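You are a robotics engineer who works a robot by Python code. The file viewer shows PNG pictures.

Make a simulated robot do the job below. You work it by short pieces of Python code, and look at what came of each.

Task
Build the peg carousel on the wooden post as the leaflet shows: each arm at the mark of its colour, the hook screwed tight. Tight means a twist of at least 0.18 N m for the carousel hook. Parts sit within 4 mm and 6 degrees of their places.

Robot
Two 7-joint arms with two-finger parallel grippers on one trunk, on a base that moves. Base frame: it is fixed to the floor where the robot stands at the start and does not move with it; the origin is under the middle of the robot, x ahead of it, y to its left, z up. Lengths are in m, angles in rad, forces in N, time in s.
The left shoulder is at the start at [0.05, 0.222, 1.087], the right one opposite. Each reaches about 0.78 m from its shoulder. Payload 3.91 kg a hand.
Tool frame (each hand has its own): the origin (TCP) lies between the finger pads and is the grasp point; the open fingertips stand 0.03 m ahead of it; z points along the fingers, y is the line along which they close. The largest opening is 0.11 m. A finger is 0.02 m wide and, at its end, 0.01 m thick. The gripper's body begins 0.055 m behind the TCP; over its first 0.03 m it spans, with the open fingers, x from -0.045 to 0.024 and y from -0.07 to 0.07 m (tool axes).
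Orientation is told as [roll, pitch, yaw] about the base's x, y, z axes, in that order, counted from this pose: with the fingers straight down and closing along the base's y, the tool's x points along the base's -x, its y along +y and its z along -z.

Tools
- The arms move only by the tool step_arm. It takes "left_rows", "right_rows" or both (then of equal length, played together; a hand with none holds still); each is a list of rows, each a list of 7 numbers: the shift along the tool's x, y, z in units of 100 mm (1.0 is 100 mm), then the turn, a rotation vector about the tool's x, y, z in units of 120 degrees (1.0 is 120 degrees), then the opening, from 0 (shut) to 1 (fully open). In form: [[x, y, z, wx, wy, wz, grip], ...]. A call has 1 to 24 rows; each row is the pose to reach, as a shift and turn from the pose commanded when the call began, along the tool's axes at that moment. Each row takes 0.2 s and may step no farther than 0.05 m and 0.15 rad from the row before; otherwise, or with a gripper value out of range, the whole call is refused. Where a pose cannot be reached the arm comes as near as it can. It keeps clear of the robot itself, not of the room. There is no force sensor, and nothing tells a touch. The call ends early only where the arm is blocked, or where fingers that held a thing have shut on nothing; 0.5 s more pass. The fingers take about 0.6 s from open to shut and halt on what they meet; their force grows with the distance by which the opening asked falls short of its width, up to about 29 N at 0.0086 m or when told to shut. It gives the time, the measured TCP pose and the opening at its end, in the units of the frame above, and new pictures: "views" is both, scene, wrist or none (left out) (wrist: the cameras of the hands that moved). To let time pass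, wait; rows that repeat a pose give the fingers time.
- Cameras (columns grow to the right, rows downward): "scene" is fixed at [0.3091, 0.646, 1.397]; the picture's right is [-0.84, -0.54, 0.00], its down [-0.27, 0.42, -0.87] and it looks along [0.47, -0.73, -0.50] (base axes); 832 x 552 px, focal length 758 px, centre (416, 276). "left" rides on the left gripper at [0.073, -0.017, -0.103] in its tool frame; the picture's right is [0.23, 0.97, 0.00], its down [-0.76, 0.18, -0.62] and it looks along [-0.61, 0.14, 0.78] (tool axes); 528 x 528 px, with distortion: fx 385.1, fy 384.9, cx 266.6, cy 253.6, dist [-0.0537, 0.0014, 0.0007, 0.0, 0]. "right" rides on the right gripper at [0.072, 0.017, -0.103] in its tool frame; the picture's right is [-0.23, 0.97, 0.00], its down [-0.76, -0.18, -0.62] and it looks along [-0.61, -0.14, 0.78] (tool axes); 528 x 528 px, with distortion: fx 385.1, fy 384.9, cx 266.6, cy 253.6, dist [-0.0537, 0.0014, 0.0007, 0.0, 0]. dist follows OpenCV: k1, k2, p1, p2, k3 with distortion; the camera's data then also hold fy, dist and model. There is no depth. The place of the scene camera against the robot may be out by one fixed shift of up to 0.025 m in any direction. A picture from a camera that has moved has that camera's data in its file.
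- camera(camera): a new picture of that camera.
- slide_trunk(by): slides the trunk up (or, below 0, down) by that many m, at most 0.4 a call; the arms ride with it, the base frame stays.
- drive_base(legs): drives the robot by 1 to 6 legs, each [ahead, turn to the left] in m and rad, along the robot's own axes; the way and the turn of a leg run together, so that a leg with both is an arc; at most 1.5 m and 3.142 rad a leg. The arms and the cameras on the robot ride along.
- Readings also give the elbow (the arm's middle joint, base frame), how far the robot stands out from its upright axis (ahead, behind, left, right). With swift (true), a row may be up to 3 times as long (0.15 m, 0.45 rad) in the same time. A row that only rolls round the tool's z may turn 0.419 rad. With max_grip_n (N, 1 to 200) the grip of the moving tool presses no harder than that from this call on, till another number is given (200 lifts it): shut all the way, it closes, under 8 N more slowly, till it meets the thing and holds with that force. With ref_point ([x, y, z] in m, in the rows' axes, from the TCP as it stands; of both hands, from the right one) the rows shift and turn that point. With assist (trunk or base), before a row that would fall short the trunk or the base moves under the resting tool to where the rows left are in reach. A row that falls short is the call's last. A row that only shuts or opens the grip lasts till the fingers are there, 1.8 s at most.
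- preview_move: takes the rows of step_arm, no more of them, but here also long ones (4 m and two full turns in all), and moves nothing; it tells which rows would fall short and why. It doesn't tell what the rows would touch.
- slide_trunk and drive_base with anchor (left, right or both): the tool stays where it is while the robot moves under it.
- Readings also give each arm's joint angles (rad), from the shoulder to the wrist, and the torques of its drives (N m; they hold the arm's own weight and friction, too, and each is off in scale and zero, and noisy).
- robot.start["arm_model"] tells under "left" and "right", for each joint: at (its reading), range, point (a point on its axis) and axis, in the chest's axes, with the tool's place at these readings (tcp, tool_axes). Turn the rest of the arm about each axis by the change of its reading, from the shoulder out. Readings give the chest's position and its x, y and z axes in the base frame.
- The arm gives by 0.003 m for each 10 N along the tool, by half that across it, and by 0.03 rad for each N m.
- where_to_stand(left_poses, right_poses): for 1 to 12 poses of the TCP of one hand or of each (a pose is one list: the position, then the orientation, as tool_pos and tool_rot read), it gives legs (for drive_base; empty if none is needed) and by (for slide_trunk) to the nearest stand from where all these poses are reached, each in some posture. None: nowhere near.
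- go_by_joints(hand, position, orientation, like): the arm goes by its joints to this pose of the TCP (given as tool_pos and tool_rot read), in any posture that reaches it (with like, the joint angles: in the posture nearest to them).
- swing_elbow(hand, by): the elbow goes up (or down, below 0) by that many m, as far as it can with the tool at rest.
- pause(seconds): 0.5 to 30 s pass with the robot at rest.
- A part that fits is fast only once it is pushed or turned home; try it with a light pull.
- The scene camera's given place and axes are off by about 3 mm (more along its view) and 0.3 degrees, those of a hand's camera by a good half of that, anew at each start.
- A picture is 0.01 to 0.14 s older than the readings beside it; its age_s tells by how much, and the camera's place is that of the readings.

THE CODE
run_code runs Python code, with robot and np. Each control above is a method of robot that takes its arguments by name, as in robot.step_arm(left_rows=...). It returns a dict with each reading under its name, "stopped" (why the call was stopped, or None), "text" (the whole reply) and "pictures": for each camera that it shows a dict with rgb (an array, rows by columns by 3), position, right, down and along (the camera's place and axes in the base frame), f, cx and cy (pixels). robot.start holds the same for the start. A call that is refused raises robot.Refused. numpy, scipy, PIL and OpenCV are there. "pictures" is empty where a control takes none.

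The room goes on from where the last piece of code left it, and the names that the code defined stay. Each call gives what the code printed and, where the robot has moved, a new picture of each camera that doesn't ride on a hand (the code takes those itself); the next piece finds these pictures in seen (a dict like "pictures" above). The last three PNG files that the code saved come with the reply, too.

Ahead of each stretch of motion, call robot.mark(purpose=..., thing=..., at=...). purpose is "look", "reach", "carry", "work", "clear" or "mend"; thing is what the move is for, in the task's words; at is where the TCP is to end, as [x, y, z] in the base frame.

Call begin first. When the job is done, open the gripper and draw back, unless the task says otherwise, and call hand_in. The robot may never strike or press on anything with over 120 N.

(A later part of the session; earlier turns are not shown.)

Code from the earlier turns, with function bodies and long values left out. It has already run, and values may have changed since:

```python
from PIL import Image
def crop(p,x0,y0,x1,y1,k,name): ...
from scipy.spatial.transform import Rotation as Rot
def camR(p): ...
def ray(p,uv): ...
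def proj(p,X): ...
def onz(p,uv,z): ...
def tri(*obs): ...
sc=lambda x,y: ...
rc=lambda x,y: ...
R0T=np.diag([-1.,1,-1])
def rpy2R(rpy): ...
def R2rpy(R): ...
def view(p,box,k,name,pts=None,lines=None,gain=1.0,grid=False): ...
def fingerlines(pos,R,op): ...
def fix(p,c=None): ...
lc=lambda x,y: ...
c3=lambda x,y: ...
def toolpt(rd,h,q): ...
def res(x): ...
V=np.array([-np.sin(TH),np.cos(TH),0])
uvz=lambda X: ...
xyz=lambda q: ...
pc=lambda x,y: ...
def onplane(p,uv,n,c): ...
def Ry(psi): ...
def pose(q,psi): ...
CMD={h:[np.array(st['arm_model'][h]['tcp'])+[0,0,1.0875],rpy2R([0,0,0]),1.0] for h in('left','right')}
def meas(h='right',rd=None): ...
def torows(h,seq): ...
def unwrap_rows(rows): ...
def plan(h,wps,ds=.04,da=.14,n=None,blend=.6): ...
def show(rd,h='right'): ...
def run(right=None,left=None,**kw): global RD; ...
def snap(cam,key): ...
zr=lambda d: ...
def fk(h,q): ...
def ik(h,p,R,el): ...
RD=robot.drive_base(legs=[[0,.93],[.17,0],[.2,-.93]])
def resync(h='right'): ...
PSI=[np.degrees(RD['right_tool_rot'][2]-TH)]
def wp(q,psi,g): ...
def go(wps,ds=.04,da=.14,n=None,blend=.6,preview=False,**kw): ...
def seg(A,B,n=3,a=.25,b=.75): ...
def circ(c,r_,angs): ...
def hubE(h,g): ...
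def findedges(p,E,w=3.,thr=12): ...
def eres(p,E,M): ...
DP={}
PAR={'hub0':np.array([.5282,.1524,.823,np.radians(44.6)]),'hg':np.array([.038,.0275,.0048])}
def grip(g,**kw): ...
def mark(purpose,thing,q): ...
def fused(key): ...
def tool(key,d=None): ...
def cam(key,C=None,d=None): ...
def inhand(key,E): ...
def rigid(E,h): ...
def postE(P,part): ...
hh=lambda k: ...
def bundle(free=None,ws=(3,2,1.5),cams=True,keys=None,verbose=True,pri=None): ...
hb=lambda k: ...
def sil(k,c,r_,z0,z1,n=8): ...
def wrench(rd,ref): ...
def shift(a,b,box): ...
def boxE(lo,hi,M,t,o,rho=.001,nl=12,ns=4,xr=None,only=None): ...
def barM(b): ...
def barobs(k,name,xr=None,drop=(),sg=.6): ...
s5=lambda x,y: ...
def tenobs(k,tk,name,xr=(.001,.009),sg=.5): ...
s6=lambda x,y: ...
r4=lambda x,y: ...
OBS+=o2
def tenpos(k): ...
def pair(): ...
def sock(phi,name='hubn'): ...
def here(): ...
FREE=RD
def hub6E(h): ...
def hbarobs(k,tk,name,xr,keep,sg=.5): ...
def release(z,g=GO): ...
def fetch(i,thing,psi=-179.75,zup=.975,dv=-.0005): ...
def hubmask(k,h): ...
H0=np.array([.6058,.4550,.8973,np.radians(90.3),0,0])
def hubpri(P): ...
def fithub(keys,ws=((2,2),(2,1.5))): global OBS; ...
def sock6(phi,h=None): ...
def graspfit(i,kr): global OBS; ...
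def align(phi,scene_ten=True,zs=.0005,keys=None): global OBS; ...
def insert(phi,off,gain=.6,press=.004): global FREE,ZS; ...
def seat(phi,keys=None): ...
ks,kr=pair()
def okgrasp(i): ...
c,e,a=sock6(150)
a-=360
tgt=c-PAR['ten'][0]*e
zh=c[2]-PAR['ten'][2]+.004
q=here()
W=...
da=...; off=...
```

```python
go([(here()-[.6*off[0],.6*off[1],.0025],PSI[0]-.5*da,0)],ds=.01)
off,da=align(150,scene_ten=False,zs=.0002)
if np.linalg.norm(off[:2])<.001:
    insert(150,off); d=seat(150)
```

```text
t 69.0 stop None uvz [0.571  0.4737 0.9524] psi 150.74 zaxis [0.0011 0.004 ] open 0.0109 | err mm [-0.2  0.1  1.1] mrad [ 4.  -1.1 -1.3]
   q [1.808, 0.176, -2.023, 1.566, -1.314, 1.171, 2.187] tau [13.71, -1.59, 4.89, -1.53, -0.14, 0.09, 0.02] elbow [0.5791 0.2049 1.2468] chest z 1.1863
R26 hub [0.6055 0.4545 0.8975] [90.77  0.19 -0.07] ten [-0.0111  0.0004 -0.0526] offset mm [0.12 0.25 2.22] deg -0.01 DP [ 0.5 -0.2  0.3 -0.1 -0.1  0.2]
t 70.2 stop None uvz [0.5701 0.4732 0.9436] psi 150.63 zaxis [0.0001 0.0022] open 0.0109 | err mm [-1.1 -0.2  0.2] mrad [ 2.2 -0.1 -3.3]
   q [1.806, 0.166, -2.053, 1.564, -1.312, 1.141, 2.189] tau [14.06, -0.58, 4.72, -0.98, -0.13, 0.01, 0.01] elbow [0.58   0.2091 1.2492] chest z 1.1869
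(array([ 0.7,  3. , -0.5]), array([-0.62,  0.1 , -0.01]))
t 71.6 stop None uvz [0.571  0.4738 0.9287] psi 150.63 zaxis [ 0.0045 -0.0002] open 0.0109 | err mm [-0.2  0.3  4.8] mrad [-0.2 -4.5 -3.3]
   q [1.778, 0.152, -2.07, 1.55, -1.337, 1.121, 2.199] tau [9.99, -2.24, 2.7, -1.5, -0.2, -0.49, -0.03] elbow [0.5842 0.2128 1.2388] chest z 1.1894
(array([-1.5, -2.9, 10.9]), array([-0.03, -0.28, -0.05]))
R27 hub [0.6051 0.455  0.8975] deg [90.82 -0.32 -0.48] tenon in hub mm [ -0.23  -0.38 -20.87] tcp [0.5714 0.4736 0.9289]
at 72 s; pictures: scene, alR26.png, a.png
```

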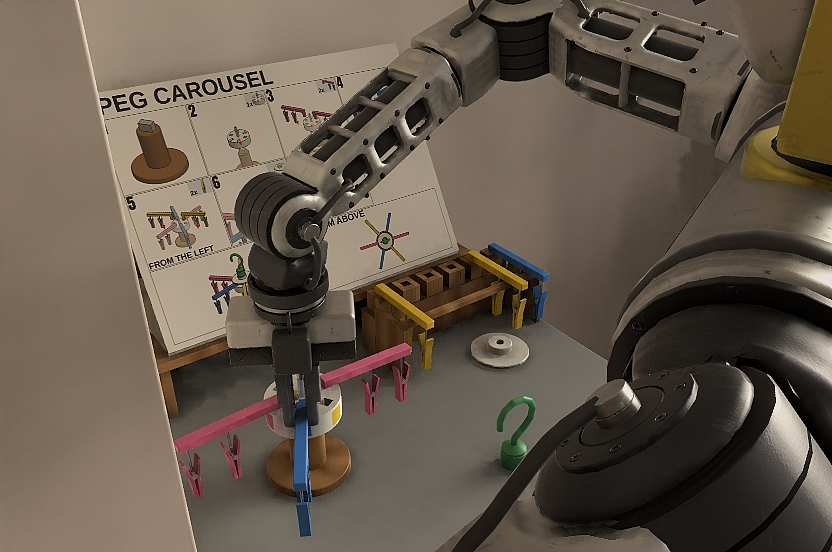

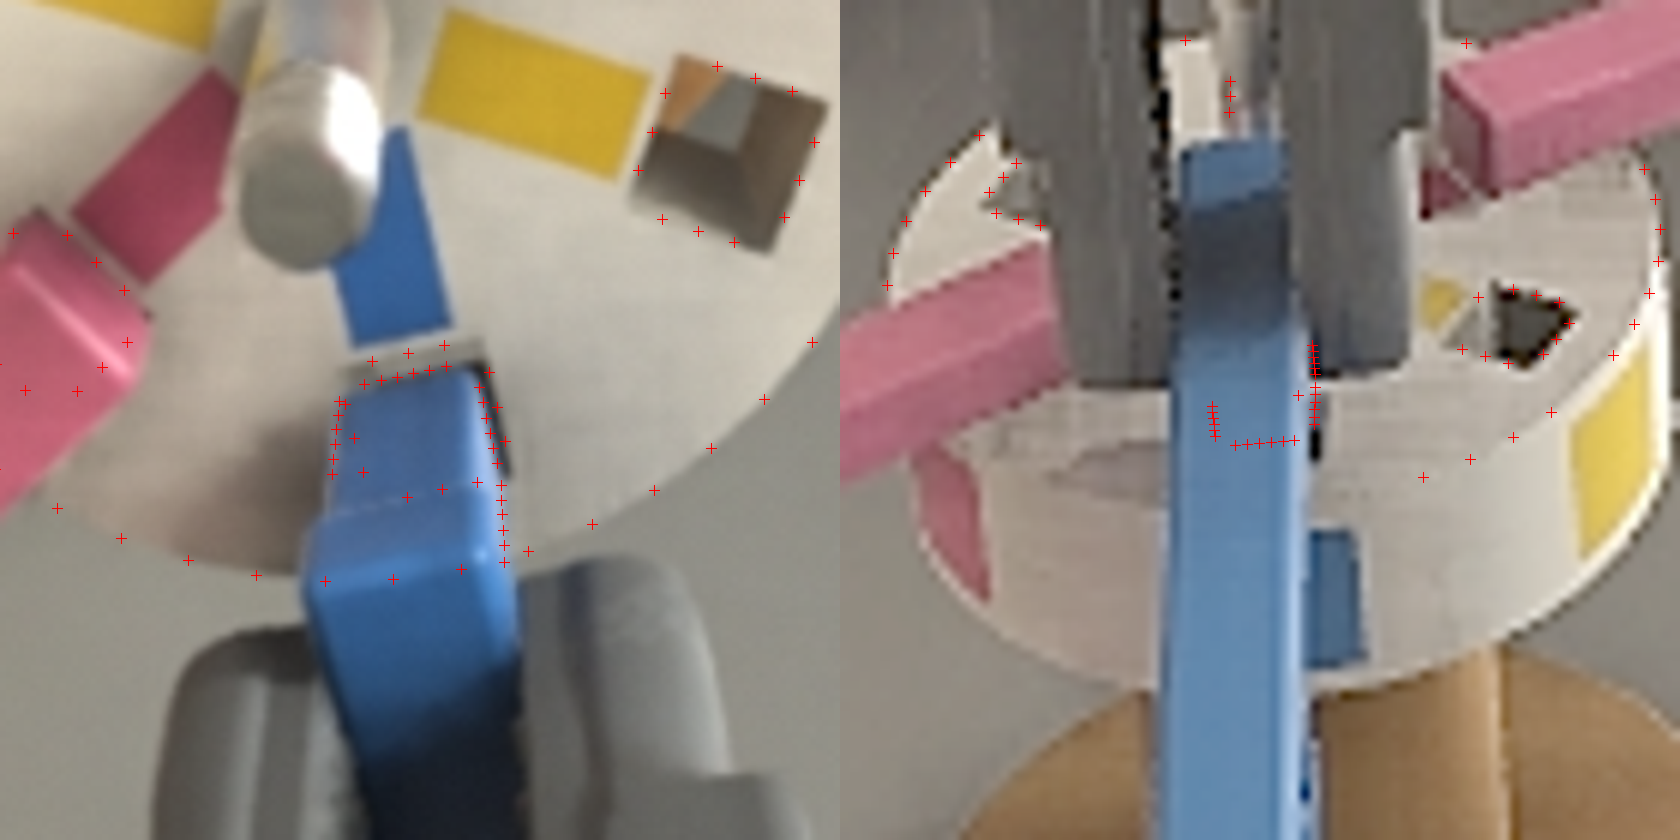

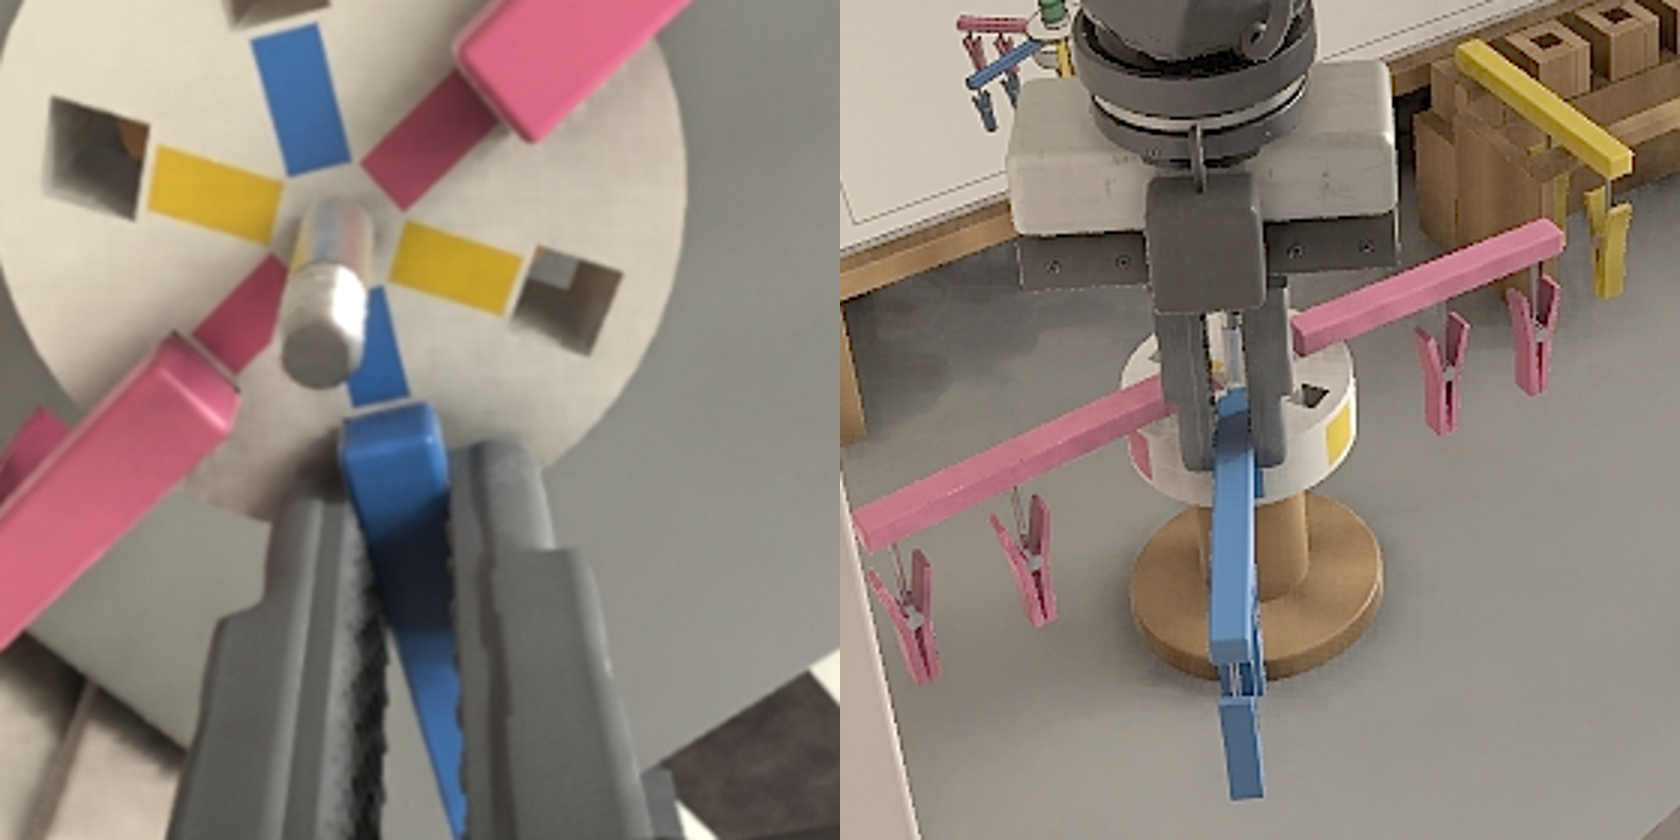

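```python
GO=.022/.11
mark('clear','blue arm',here()+[0,0,.05])
release(ZS-.001,GO)
fetch(5,'blue arm',dv=-.0002,zup=.99)
ks,kr=pair(); print(fithub([ks],((2,2),(2,2),(1.5,)))); print(graspfit(5,kr))
view(cam(ks),(230,330,380,480),6,'b.png',pts=xyz(hub6E(PAR['hub6'])[:,:3]),gain=1.7)
assert okgrasp(5)
grip(0)
c,e,a=sock6(-30); tgt=c-PAR['ten'][0]*e; zh=c[2]-PAR['ten'][2]+.007
mark('carry','blue arm',[tgt[0],tgt[1],.928]); q=here()
W=[([q[0],q[1],1.02],PSI[0],0),([tgt[0]+.012,tgt[1]-.025,1.018],a-14,0),([tgt[0],tgt[1],.985],a,0),([tgt[0],tgt[1],zh],a,0)]
print(len(plan('right',[wp(*w) for w in W],ds=.035,da=.147,blend=.7)))
if .008<RD['right_opening']<.013:
    go(W,ds=.035,da=.147,blend=.7)
    off,da=align(-30,scene_ten=False,zs=.0003)
```

```text
t 72.5 stop None uvz [0.5687 0.4741 0.9275] psi 150.86 zaxis [0.0027 0.0008] open 0.0221 | err mm [-2.5  0.7  0.6] mrad [ 0.8 -2.7  0.7]
   q [1.777, 0.154, -2.068, 1.55, -1.335, 1.119, 2.196] tau [13.34, -1.23, 3.96, -1.42, -0.41, 0.05, 0.05] elbow [0.5805 0.2122 1.2386] chest z 1.1891
t 76.4 stop None uvz [0.7387 0.0743 0.9146] psi 180.19 zaxis [-0.002  0.003] open 0.0221 | err mm [ 1.2 -0.9 -0.6] mrad [ 3.  2. -1.]
   q [1.808, 1.206, -2.164, 1.532, -1.461, 1.204, 0.668] tau [9.17, -4.49, 4.61, -0.86, -0.24, -0.31, 0.01] elbow [ 0.516  -0.0816  1.2031] chest z 1.1875
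(array([0.6061, 0.4545, 0.8974]), array([90.48,  0.05, -0.13]))
[-0.0086  0.0003 -0.0521]
t 77.0 stop None uvz [0.7389 0.0743 0.9148] psi 180.31 zaxis [-0.002  0.001] open 0.0109 | err mm [ 1.4 -0.8 -0.4] mrad [1. 2. 1.]
   q [1.808, 1.206, -2.162, 1.532, -1.463, 1.204, 0.668] tau [9.59, -4.67, 4.26, -0.14, -0.04, -0.04, 0.04] elbow [ 0.5176 -0.0801  1.2071] chest z 1.1874
24
t 82.2 stop None uvz [0.636  0.4367 0.9562] psi -29.68 zaxis [-0.0052  0.003 ] open 0.0109 | err mm [-1.4 -0.1 -0.4] mrad [ 3.   5.2 -2.8]
   q [1.684, 0.342, -1.873, 1.471, -1.429, 1.319, -1.134] tau [15.17, -1.23, 5.26, -1.14, -0.1, 0.09, -0.06] elbow [0.594  0.1612 1.2173] chest z 1.187
R29 hub [0.6061 0.4545 0.8974] [90.35  0.09 -0.05] ten [-0.0091  0.0004 -0.0522] offset mm [-1.29  1.18  6.23] deg -0.02 DP [ 0.4  0.4  0.2  0.1 -0.1 -0.1]
at 82 s; pictures: scene, b.png, alR29.png
```

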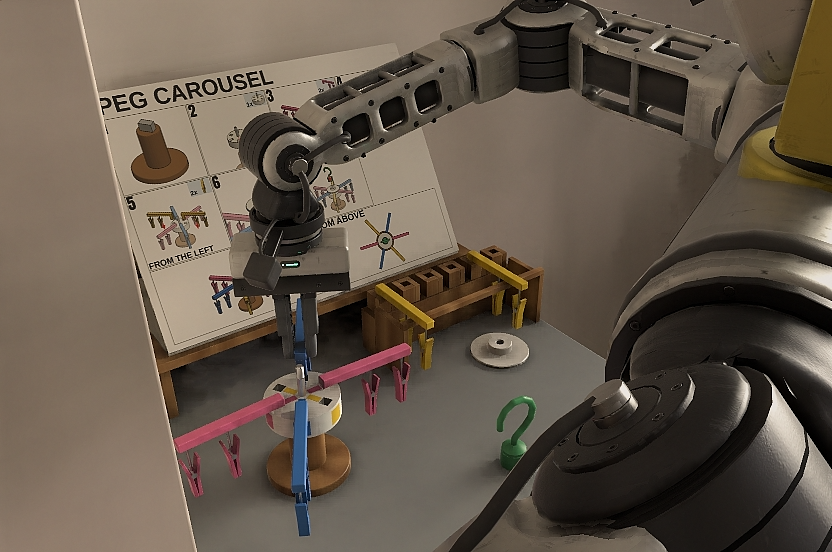

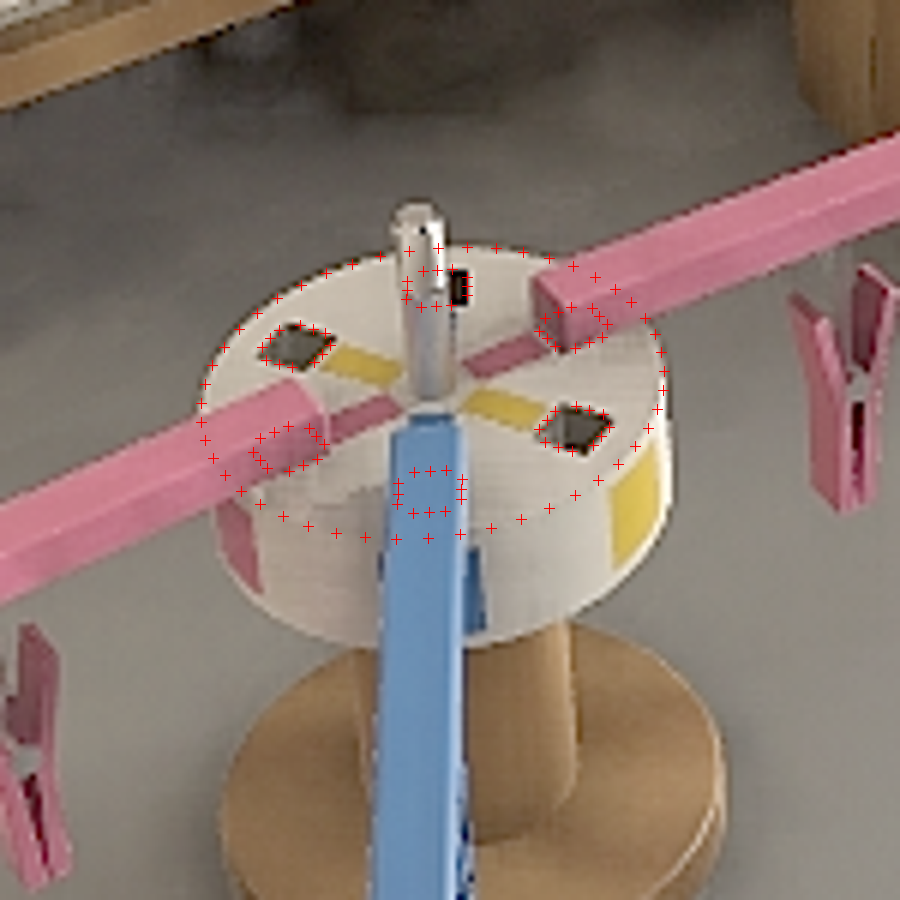

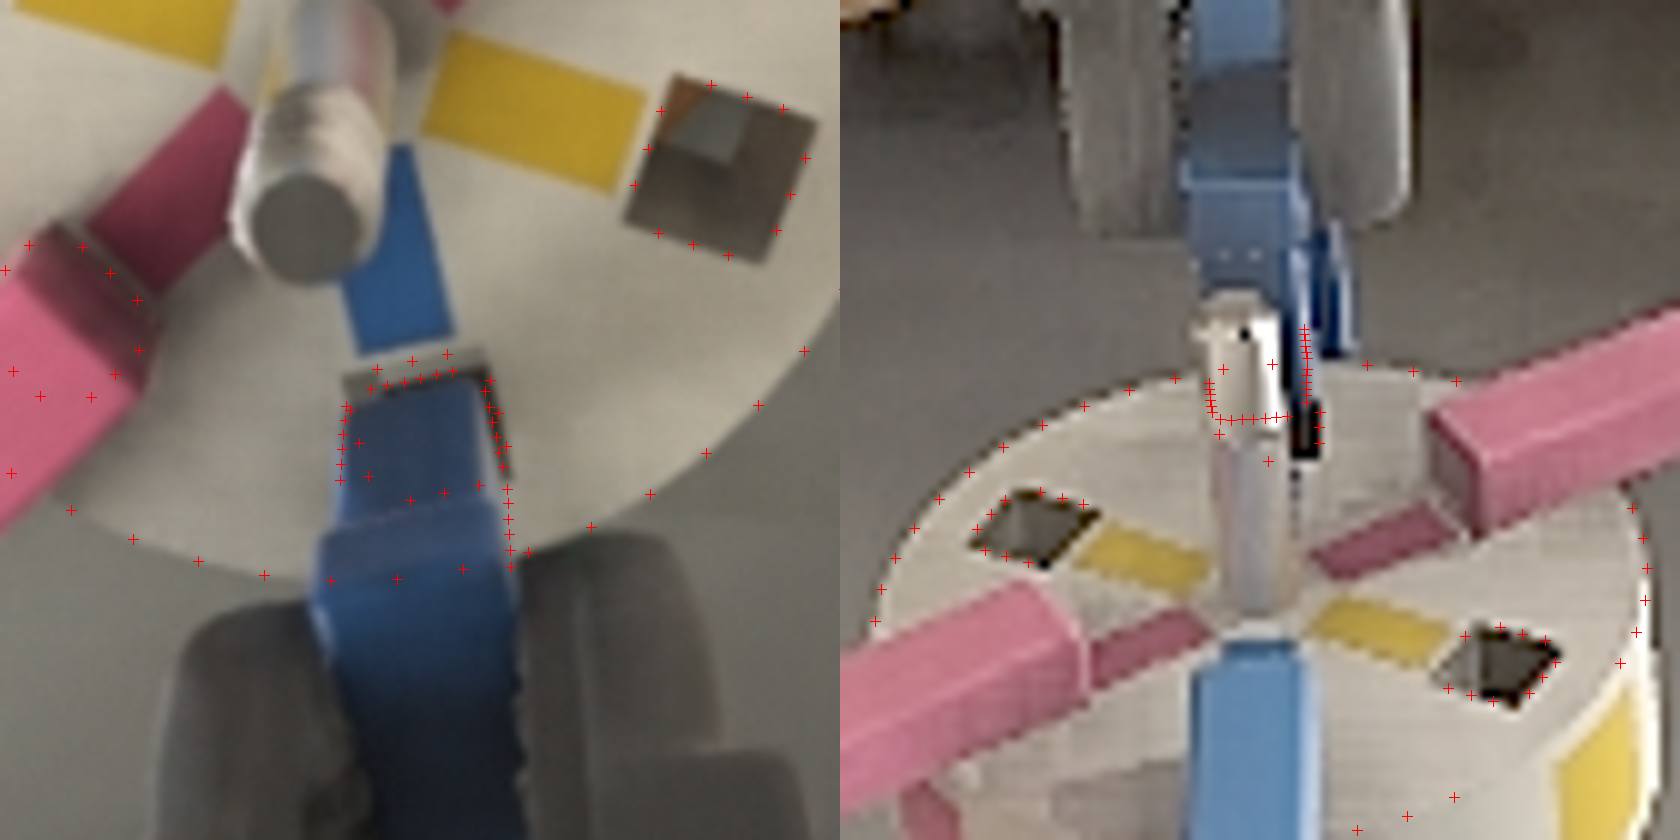

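```python
PAR['ten'][0]=-.0086
go([(here()-[-.0007,.0007,.004],PSI[0],0)],ds=.01)
off,da=align(-30,scene_ten=False,zs=.0002)
if np.linalg.norm(off[:2])<.001:
    insert(-30,off); d=seat(-30)
```

```text
t 83.2 stop None uvz [0.6376 0.4357 0.9526] psi -29.68 zaxis [-0.0025  0.0037] open 0.0109 | err mm [-0.6 -0.4  0. ] mrad [ 3.7  2.5 -2.8]
   q [1.677, 0.344, -1.876, 1.468, -1.435, 1.314, -1.138] tau [14.66, -2.4, 5.15, -0.79, -0.1, 0.01, 0.01] elbow [0.5976 0.1564 1.2108] chest z 1.187
R30 hub [0.6063 0.4545 0.8972] [90.47  0.05 -0.1 ] ten [-0.0095  0.0002 -0.0522] offset mm [-0.39  0.28  3.34] deg -0.18 DP [-0.1  0.4  0.1  0.2  0.1  0. ]
t 84.5 stop None uvz [0.6365 0.437  0.9425] psi -29.68 zaxis [-0.0102  0.0023] open 0.0109 | err mm [-1.9  1.1 -1.2] mrad [ 2.3 10.2 -2.8]
   q [1.658, 0.342, -1.883, 1.461, -1.445, 1.299, -1.141] tau [14.73, -0.95, 4.63, -1.55, -0.82, 0.38, -0.09] elbow [0.5926 0.1622 1.2092] chest z 1.187
(array([-2.5,  2.1,  0.1]), array([ 0.02,  0.19, -0.1 ]))
t 85.8 stop None uvz [0.6378 0.4361 0.9287] psi -29.74 zaxis [-0.0051  0.0052] open 0.0109 | err mm [-0.6  0.2  4.4] mrad [ 5.2  5.1 -3.8]
   q [1.632, 0.335, -1.894, 1.45, -1.466, 1.274, -1.141] tau [11.04, -1.03, 3.11, -1.32, -0.75, -0.24, -0.06] elbow [0.5937 0.1595 1.1985] chest z 1.1883
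(array([-2.8,  0.4,  8.6]), array([-0.29,  0.11, -0.07]))
R31 hub [0.6065 0.4542 0.8973] deg [90.32  0.15  0.59] tenon in hub mm [ -0.85   0.76 -20.27] tcp [0.6378 0.4361 0.9288]
at 86 s; pictures: scene, alR30.png, a.png
```

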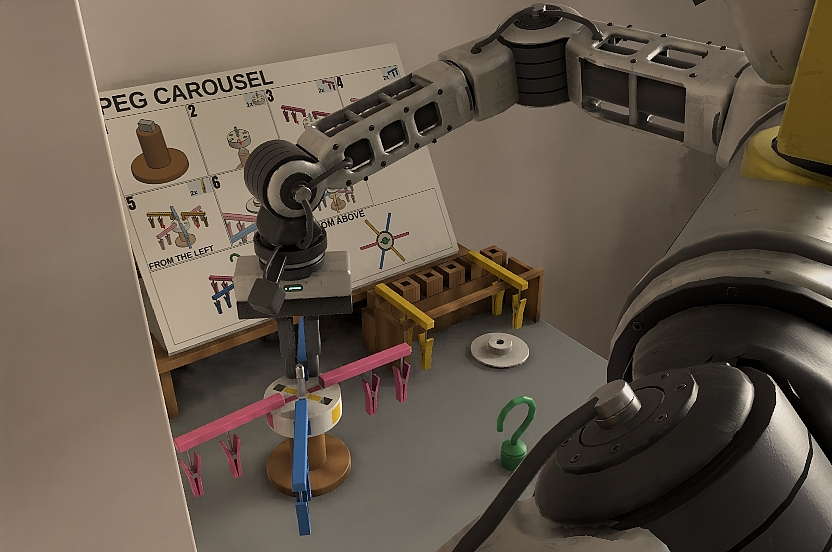

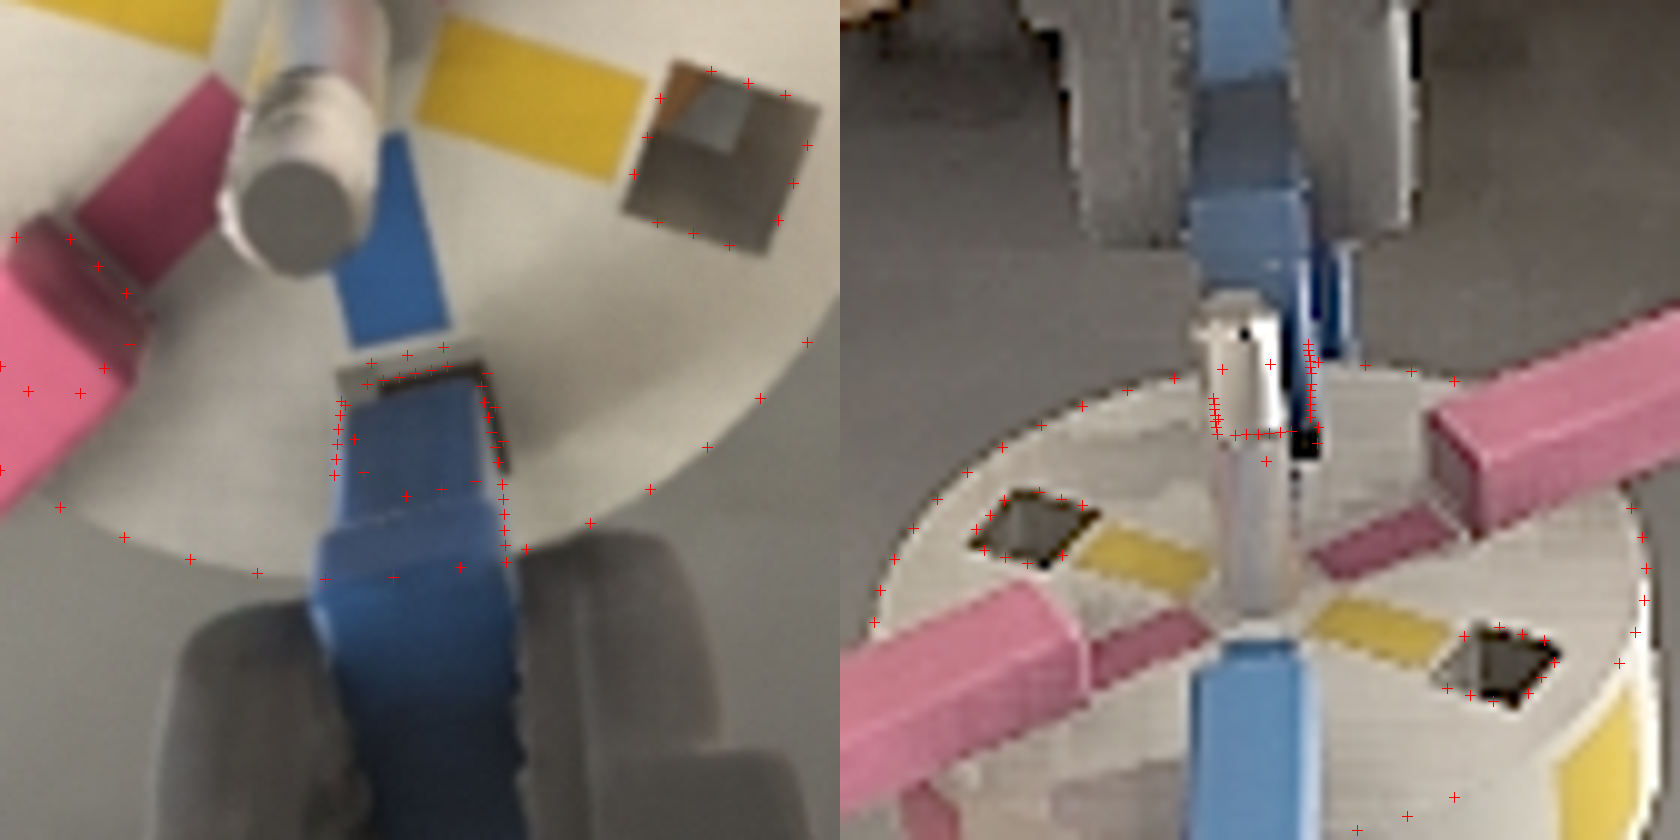

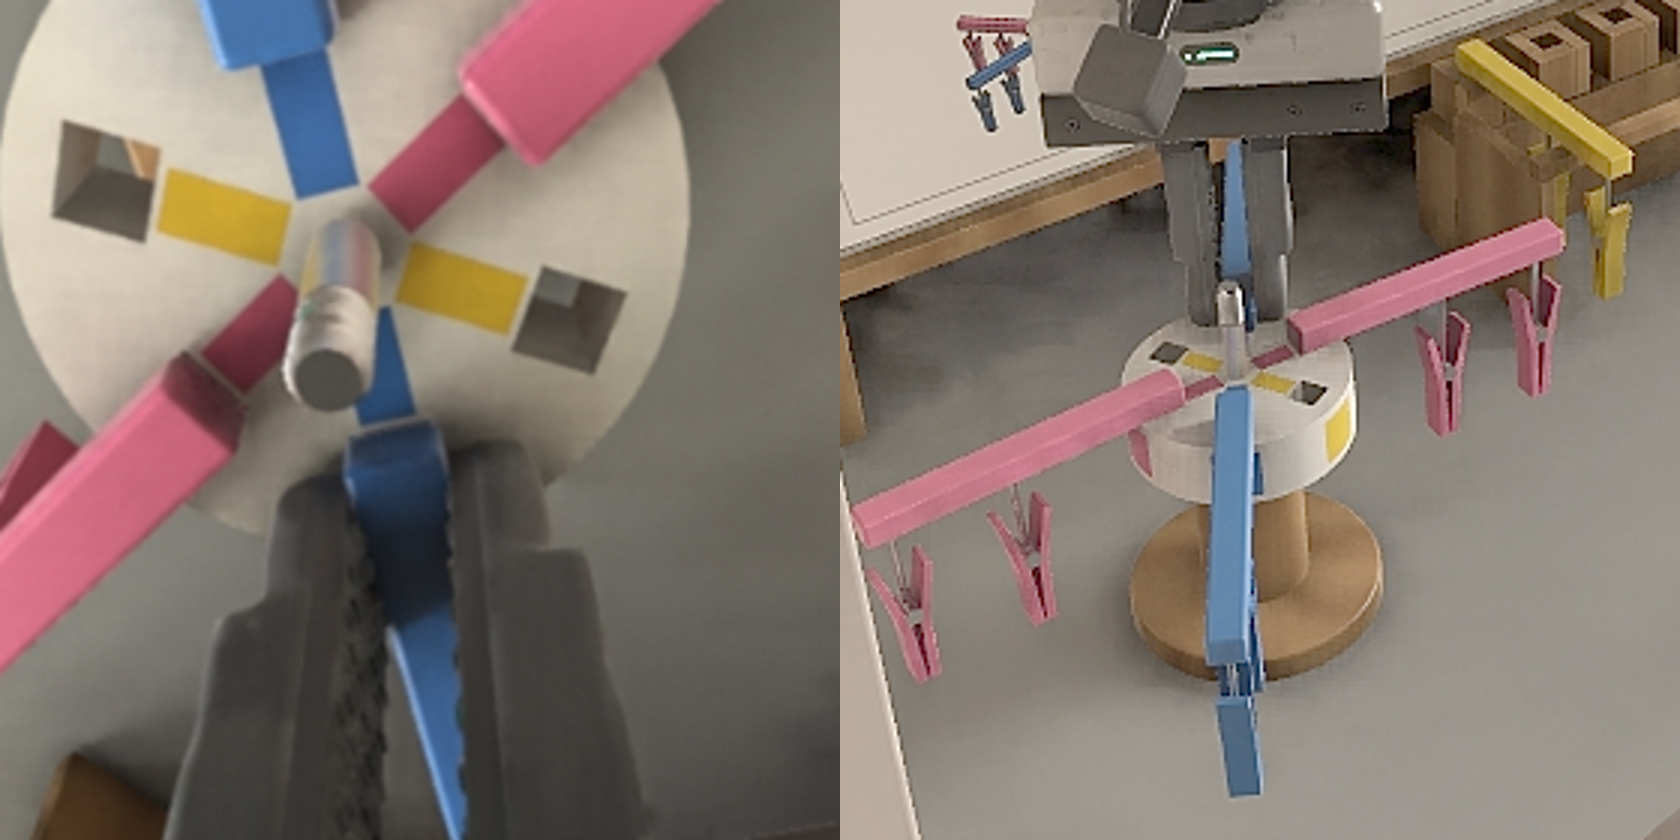

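```python
mark('clear','blue arm',here()+[0,0,.05])
release(ZS-.0005,GO)
fetch(0,'yellow arm',psi=.25,dv=-.0002,zup=.978)
ks,kr=pair(); print(fithub([ks]))
o=[barobs(kr,'b0',xr=(.002,.07),drop=[(1,1,1),(1,0,1),(2,1,0),(2,1,1)])]
view(cam(kr),(130,0,450,330),4,'a.png',pts=xyz(o[0][1](PAR)[:,:3]))
view(cam(ks),(170,230,470,550),4,'b.png',gain=1.7)
```

```text
t 86.7 stop None uvz [0.6387 0.4357 0.9294] psi -29.68 zaxis [0.0002 0.0045] open 0.0219 | err mm [ 0.3 -0.2  1.6] mrad [ 4.5 -0.2 -2.8]
   q [1.634, 0.335, -1.895, 1.452, -1.471, 1.276, -1.138] tau [13.59, -2.68, 4.05, -0.28, -0.19, 0.19, 0.1] elbow [0.5963 0.1593 1.199 ] chest z 1.1877
t 89.3 stop None uvz [0.7366 0.2631 0.9147] psi 0.06 zaxis [0.001 0.001] open 0.0219 | err mm [ 0.2 -1.9 -0.5] mrad [ 1.  -1.  -3.4]
   q [1.607, 0.768, -1.908, 1.447, -1.503, 1.265, -2.087] tau [13.26, -1.64, 4.63, 0.08, 0.02, 0.09, 0.03] elbow [0.5815 0.0363 1.1909] chest z 1.188
(array([0.6055, 0.4549, 0.8973]), array([91.28,  0.02, -0.23]))
at 89 s; pictures: scene, a.png, b.png
```

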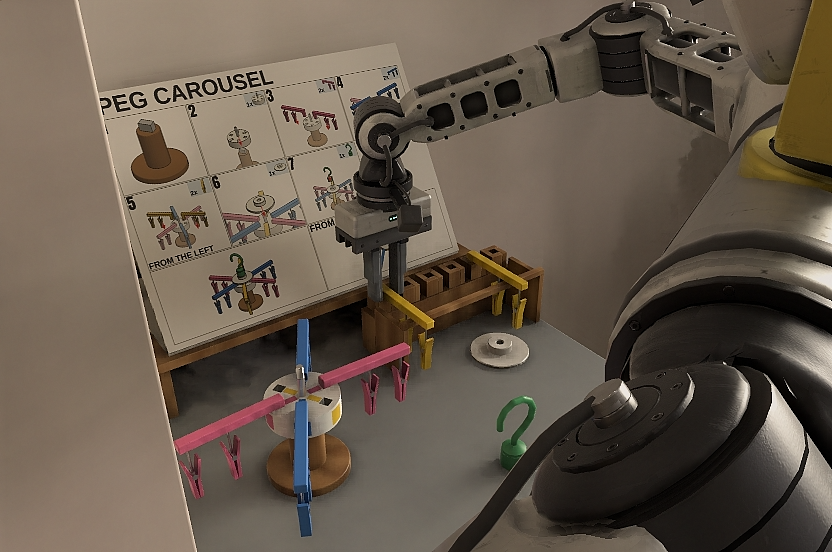

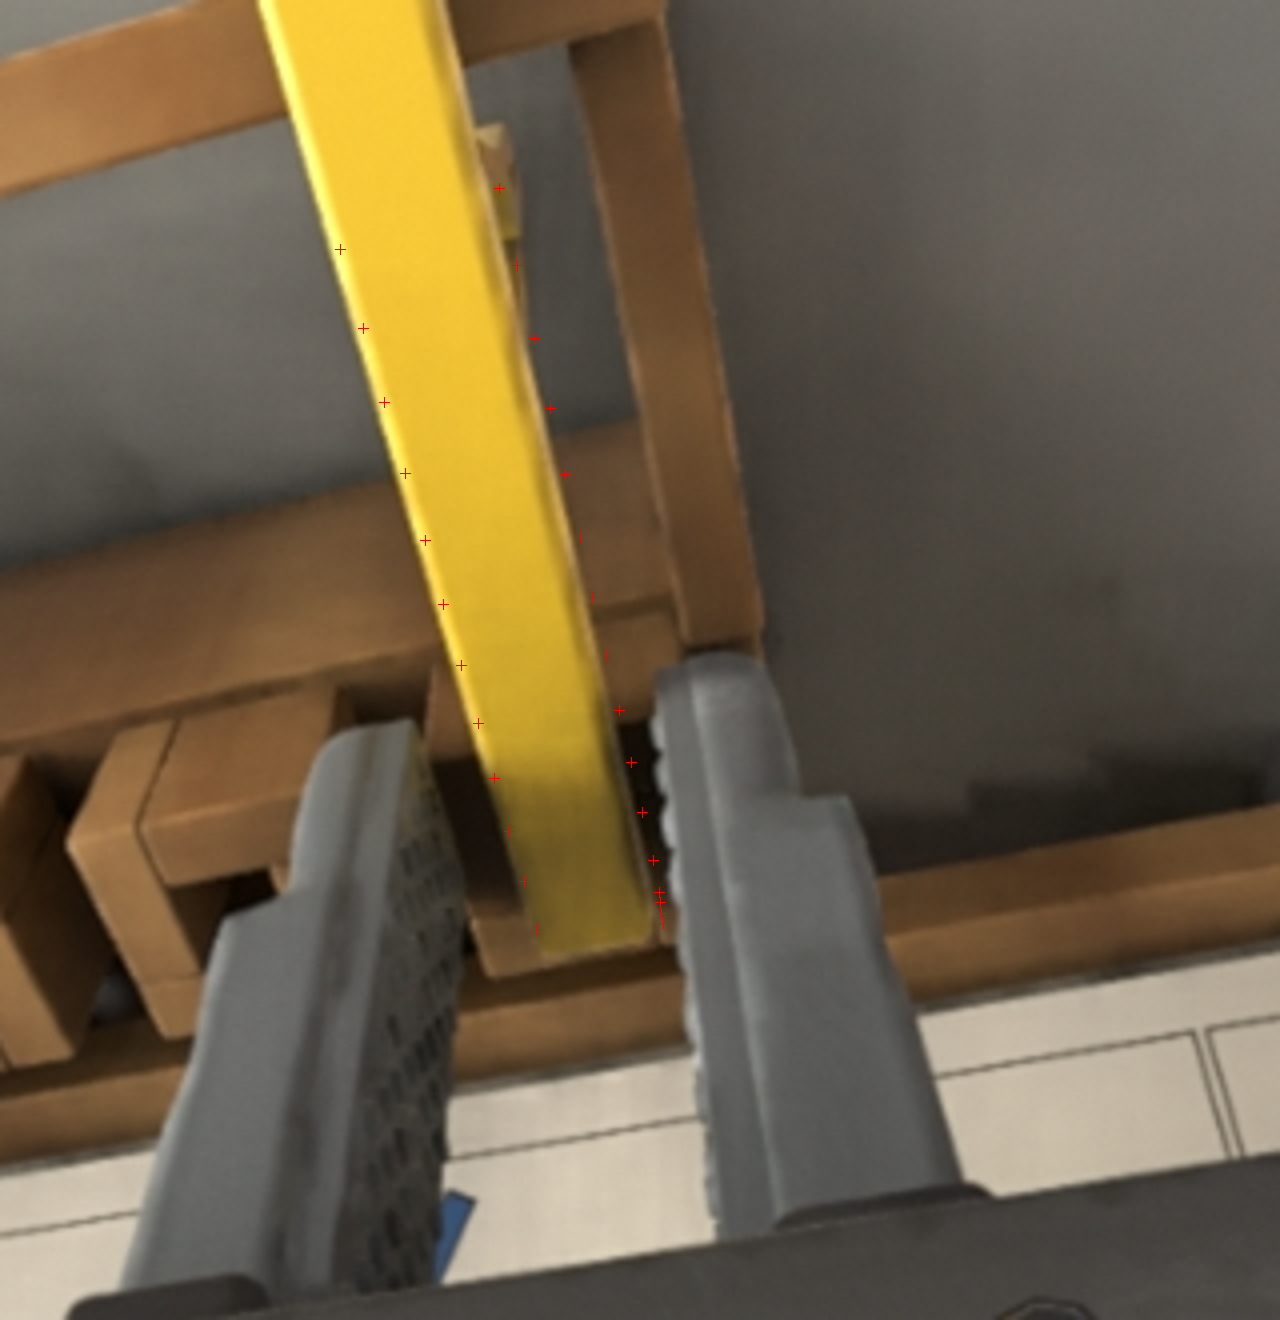

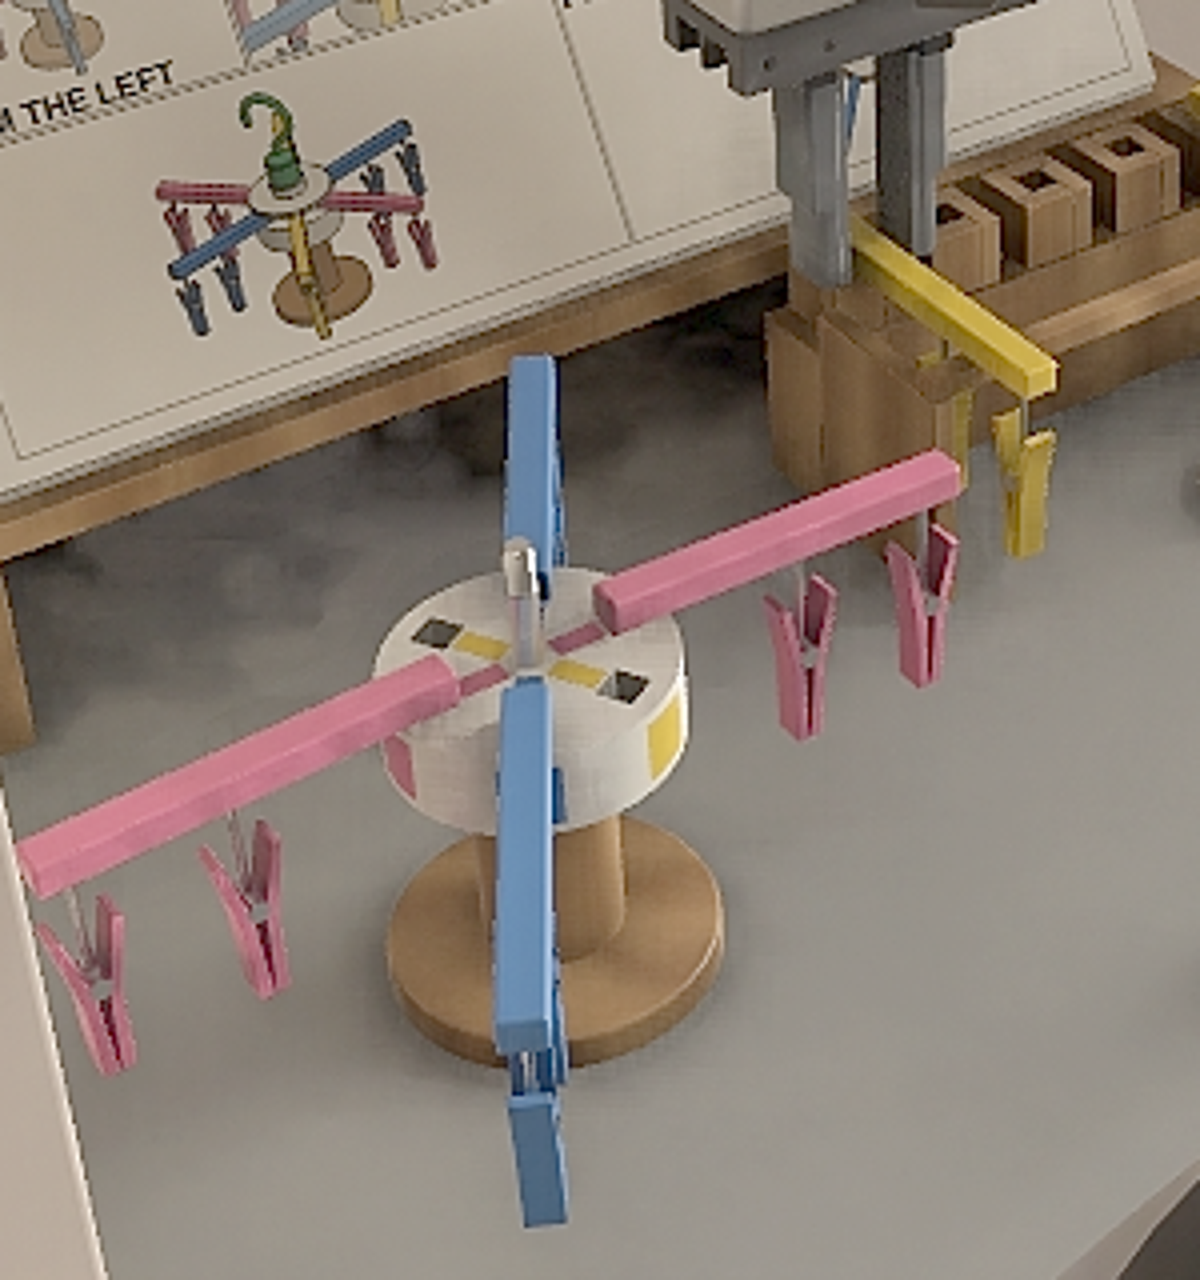

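```python
print(graspfit(0,kr)); tp,R=tool(kr)
print('end in hand',(R@R0T).T@(onz(cam(kr),(130+595/4-.5,950/4-.5),.8933)-tp))
p_,R_,_=CMD['right']; run(right=[(p_+.0008*V,R_,.016/.11),(p_+.0008*V,R_,0)])
c,e,a=sock6(30); a=30.7-180; tgt=c+PAR['ten'][0]*e+[.0007,0,0]; zh=c[2]-PAR['ten'][2]+.007
mark('carry','yellow arm',[tgt[0],tgt[1],.928]); q=here()
W=[([q[0],q[1],1.02],PSI[0],0),([tgt[0]+.010,tgt[1]-.014,1.022],a+10,0),([tgt[0],tgt[1],.995],a,0),([tgt[0],tgt[1],zh],a,0)]
print(len(plan('right',[wp(*w) for w in W],ds=.037,da=.148,blend=.65)))
if .008<RD['right_opening']<.013:
    go(W,ds=.037,da=.148,blend=.65)
    ks,kr=pair(); print(fithub([ks,kr],((3,2),(2,),(1.5,))),DP[kr]); o=tenobs(ks,kr,'ten',xr=(.001,.008))
    print((tenpos(kr)[:3]-sock6(30)[0])*1e3)
    view(cam(kr),(130,60,430,330),4,'a.png',pts=xyz(hub6E(PAR['hub6'])[hubmask(kr,PAR['hub6']),:3]))
    view(cam(ks),(245,335,345,425),12,'b.png',pts=xyz(np.vstack([o[1](PAR),hub6E(PAR['hub6'])[hubmask(ks,PAR['hub6'])]])[:,:3]),gain=1.7)
```

```text
[ 0.0095  0.0003 -0.0521]
end in hand [ 0.0145  0.001  -0.0214]
t 90.0 stop None uvz [0.7367 0.2649 0.9148] psi 0.23 zaxis [0.001 0.   ] open 0.0106 | err mm [ 0.3 -0.9 -0.4] mrad [ 0.  -1.  -0.4]
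   q [1.607, 0.764, -1.906, 1.447, -1.504, 1.265, -2.084] tau [14.2, -1.98, 4.81, -0.03, 0.1, 0.25, -0.02] elbow [0.5853 0.0352 1.189 ] chest z 1.188
24
t 95.2 stop None uvz [0.6375 0.4753 0.9565] psi -149.26 zaxis [-0.0045 -0.0003] open 0.0106 | err mm [-0.2  1.2 -0.1] mrad [-0.3  4.5  0.8]
   q [1.758, 0.178, -2.002, 1.316, -1.274, 1.243, 0.904] tau [15.16, -1.67, 4.71, -1.27, -0.18, 0.11, 0.03] elbow [0.5851 0.2059 1.2345] chest z 1.1875
(array([0.6054, 0.4549, 0.8973]), array([91.01,  0.03,  0.  ])) [ 0.0003 -0.0001  0.0003 -0.0001 -0.      0.0001]
[0.5361 1.5016 7.8369]
at 95 s; pictures: scene, a.png, b.png
```

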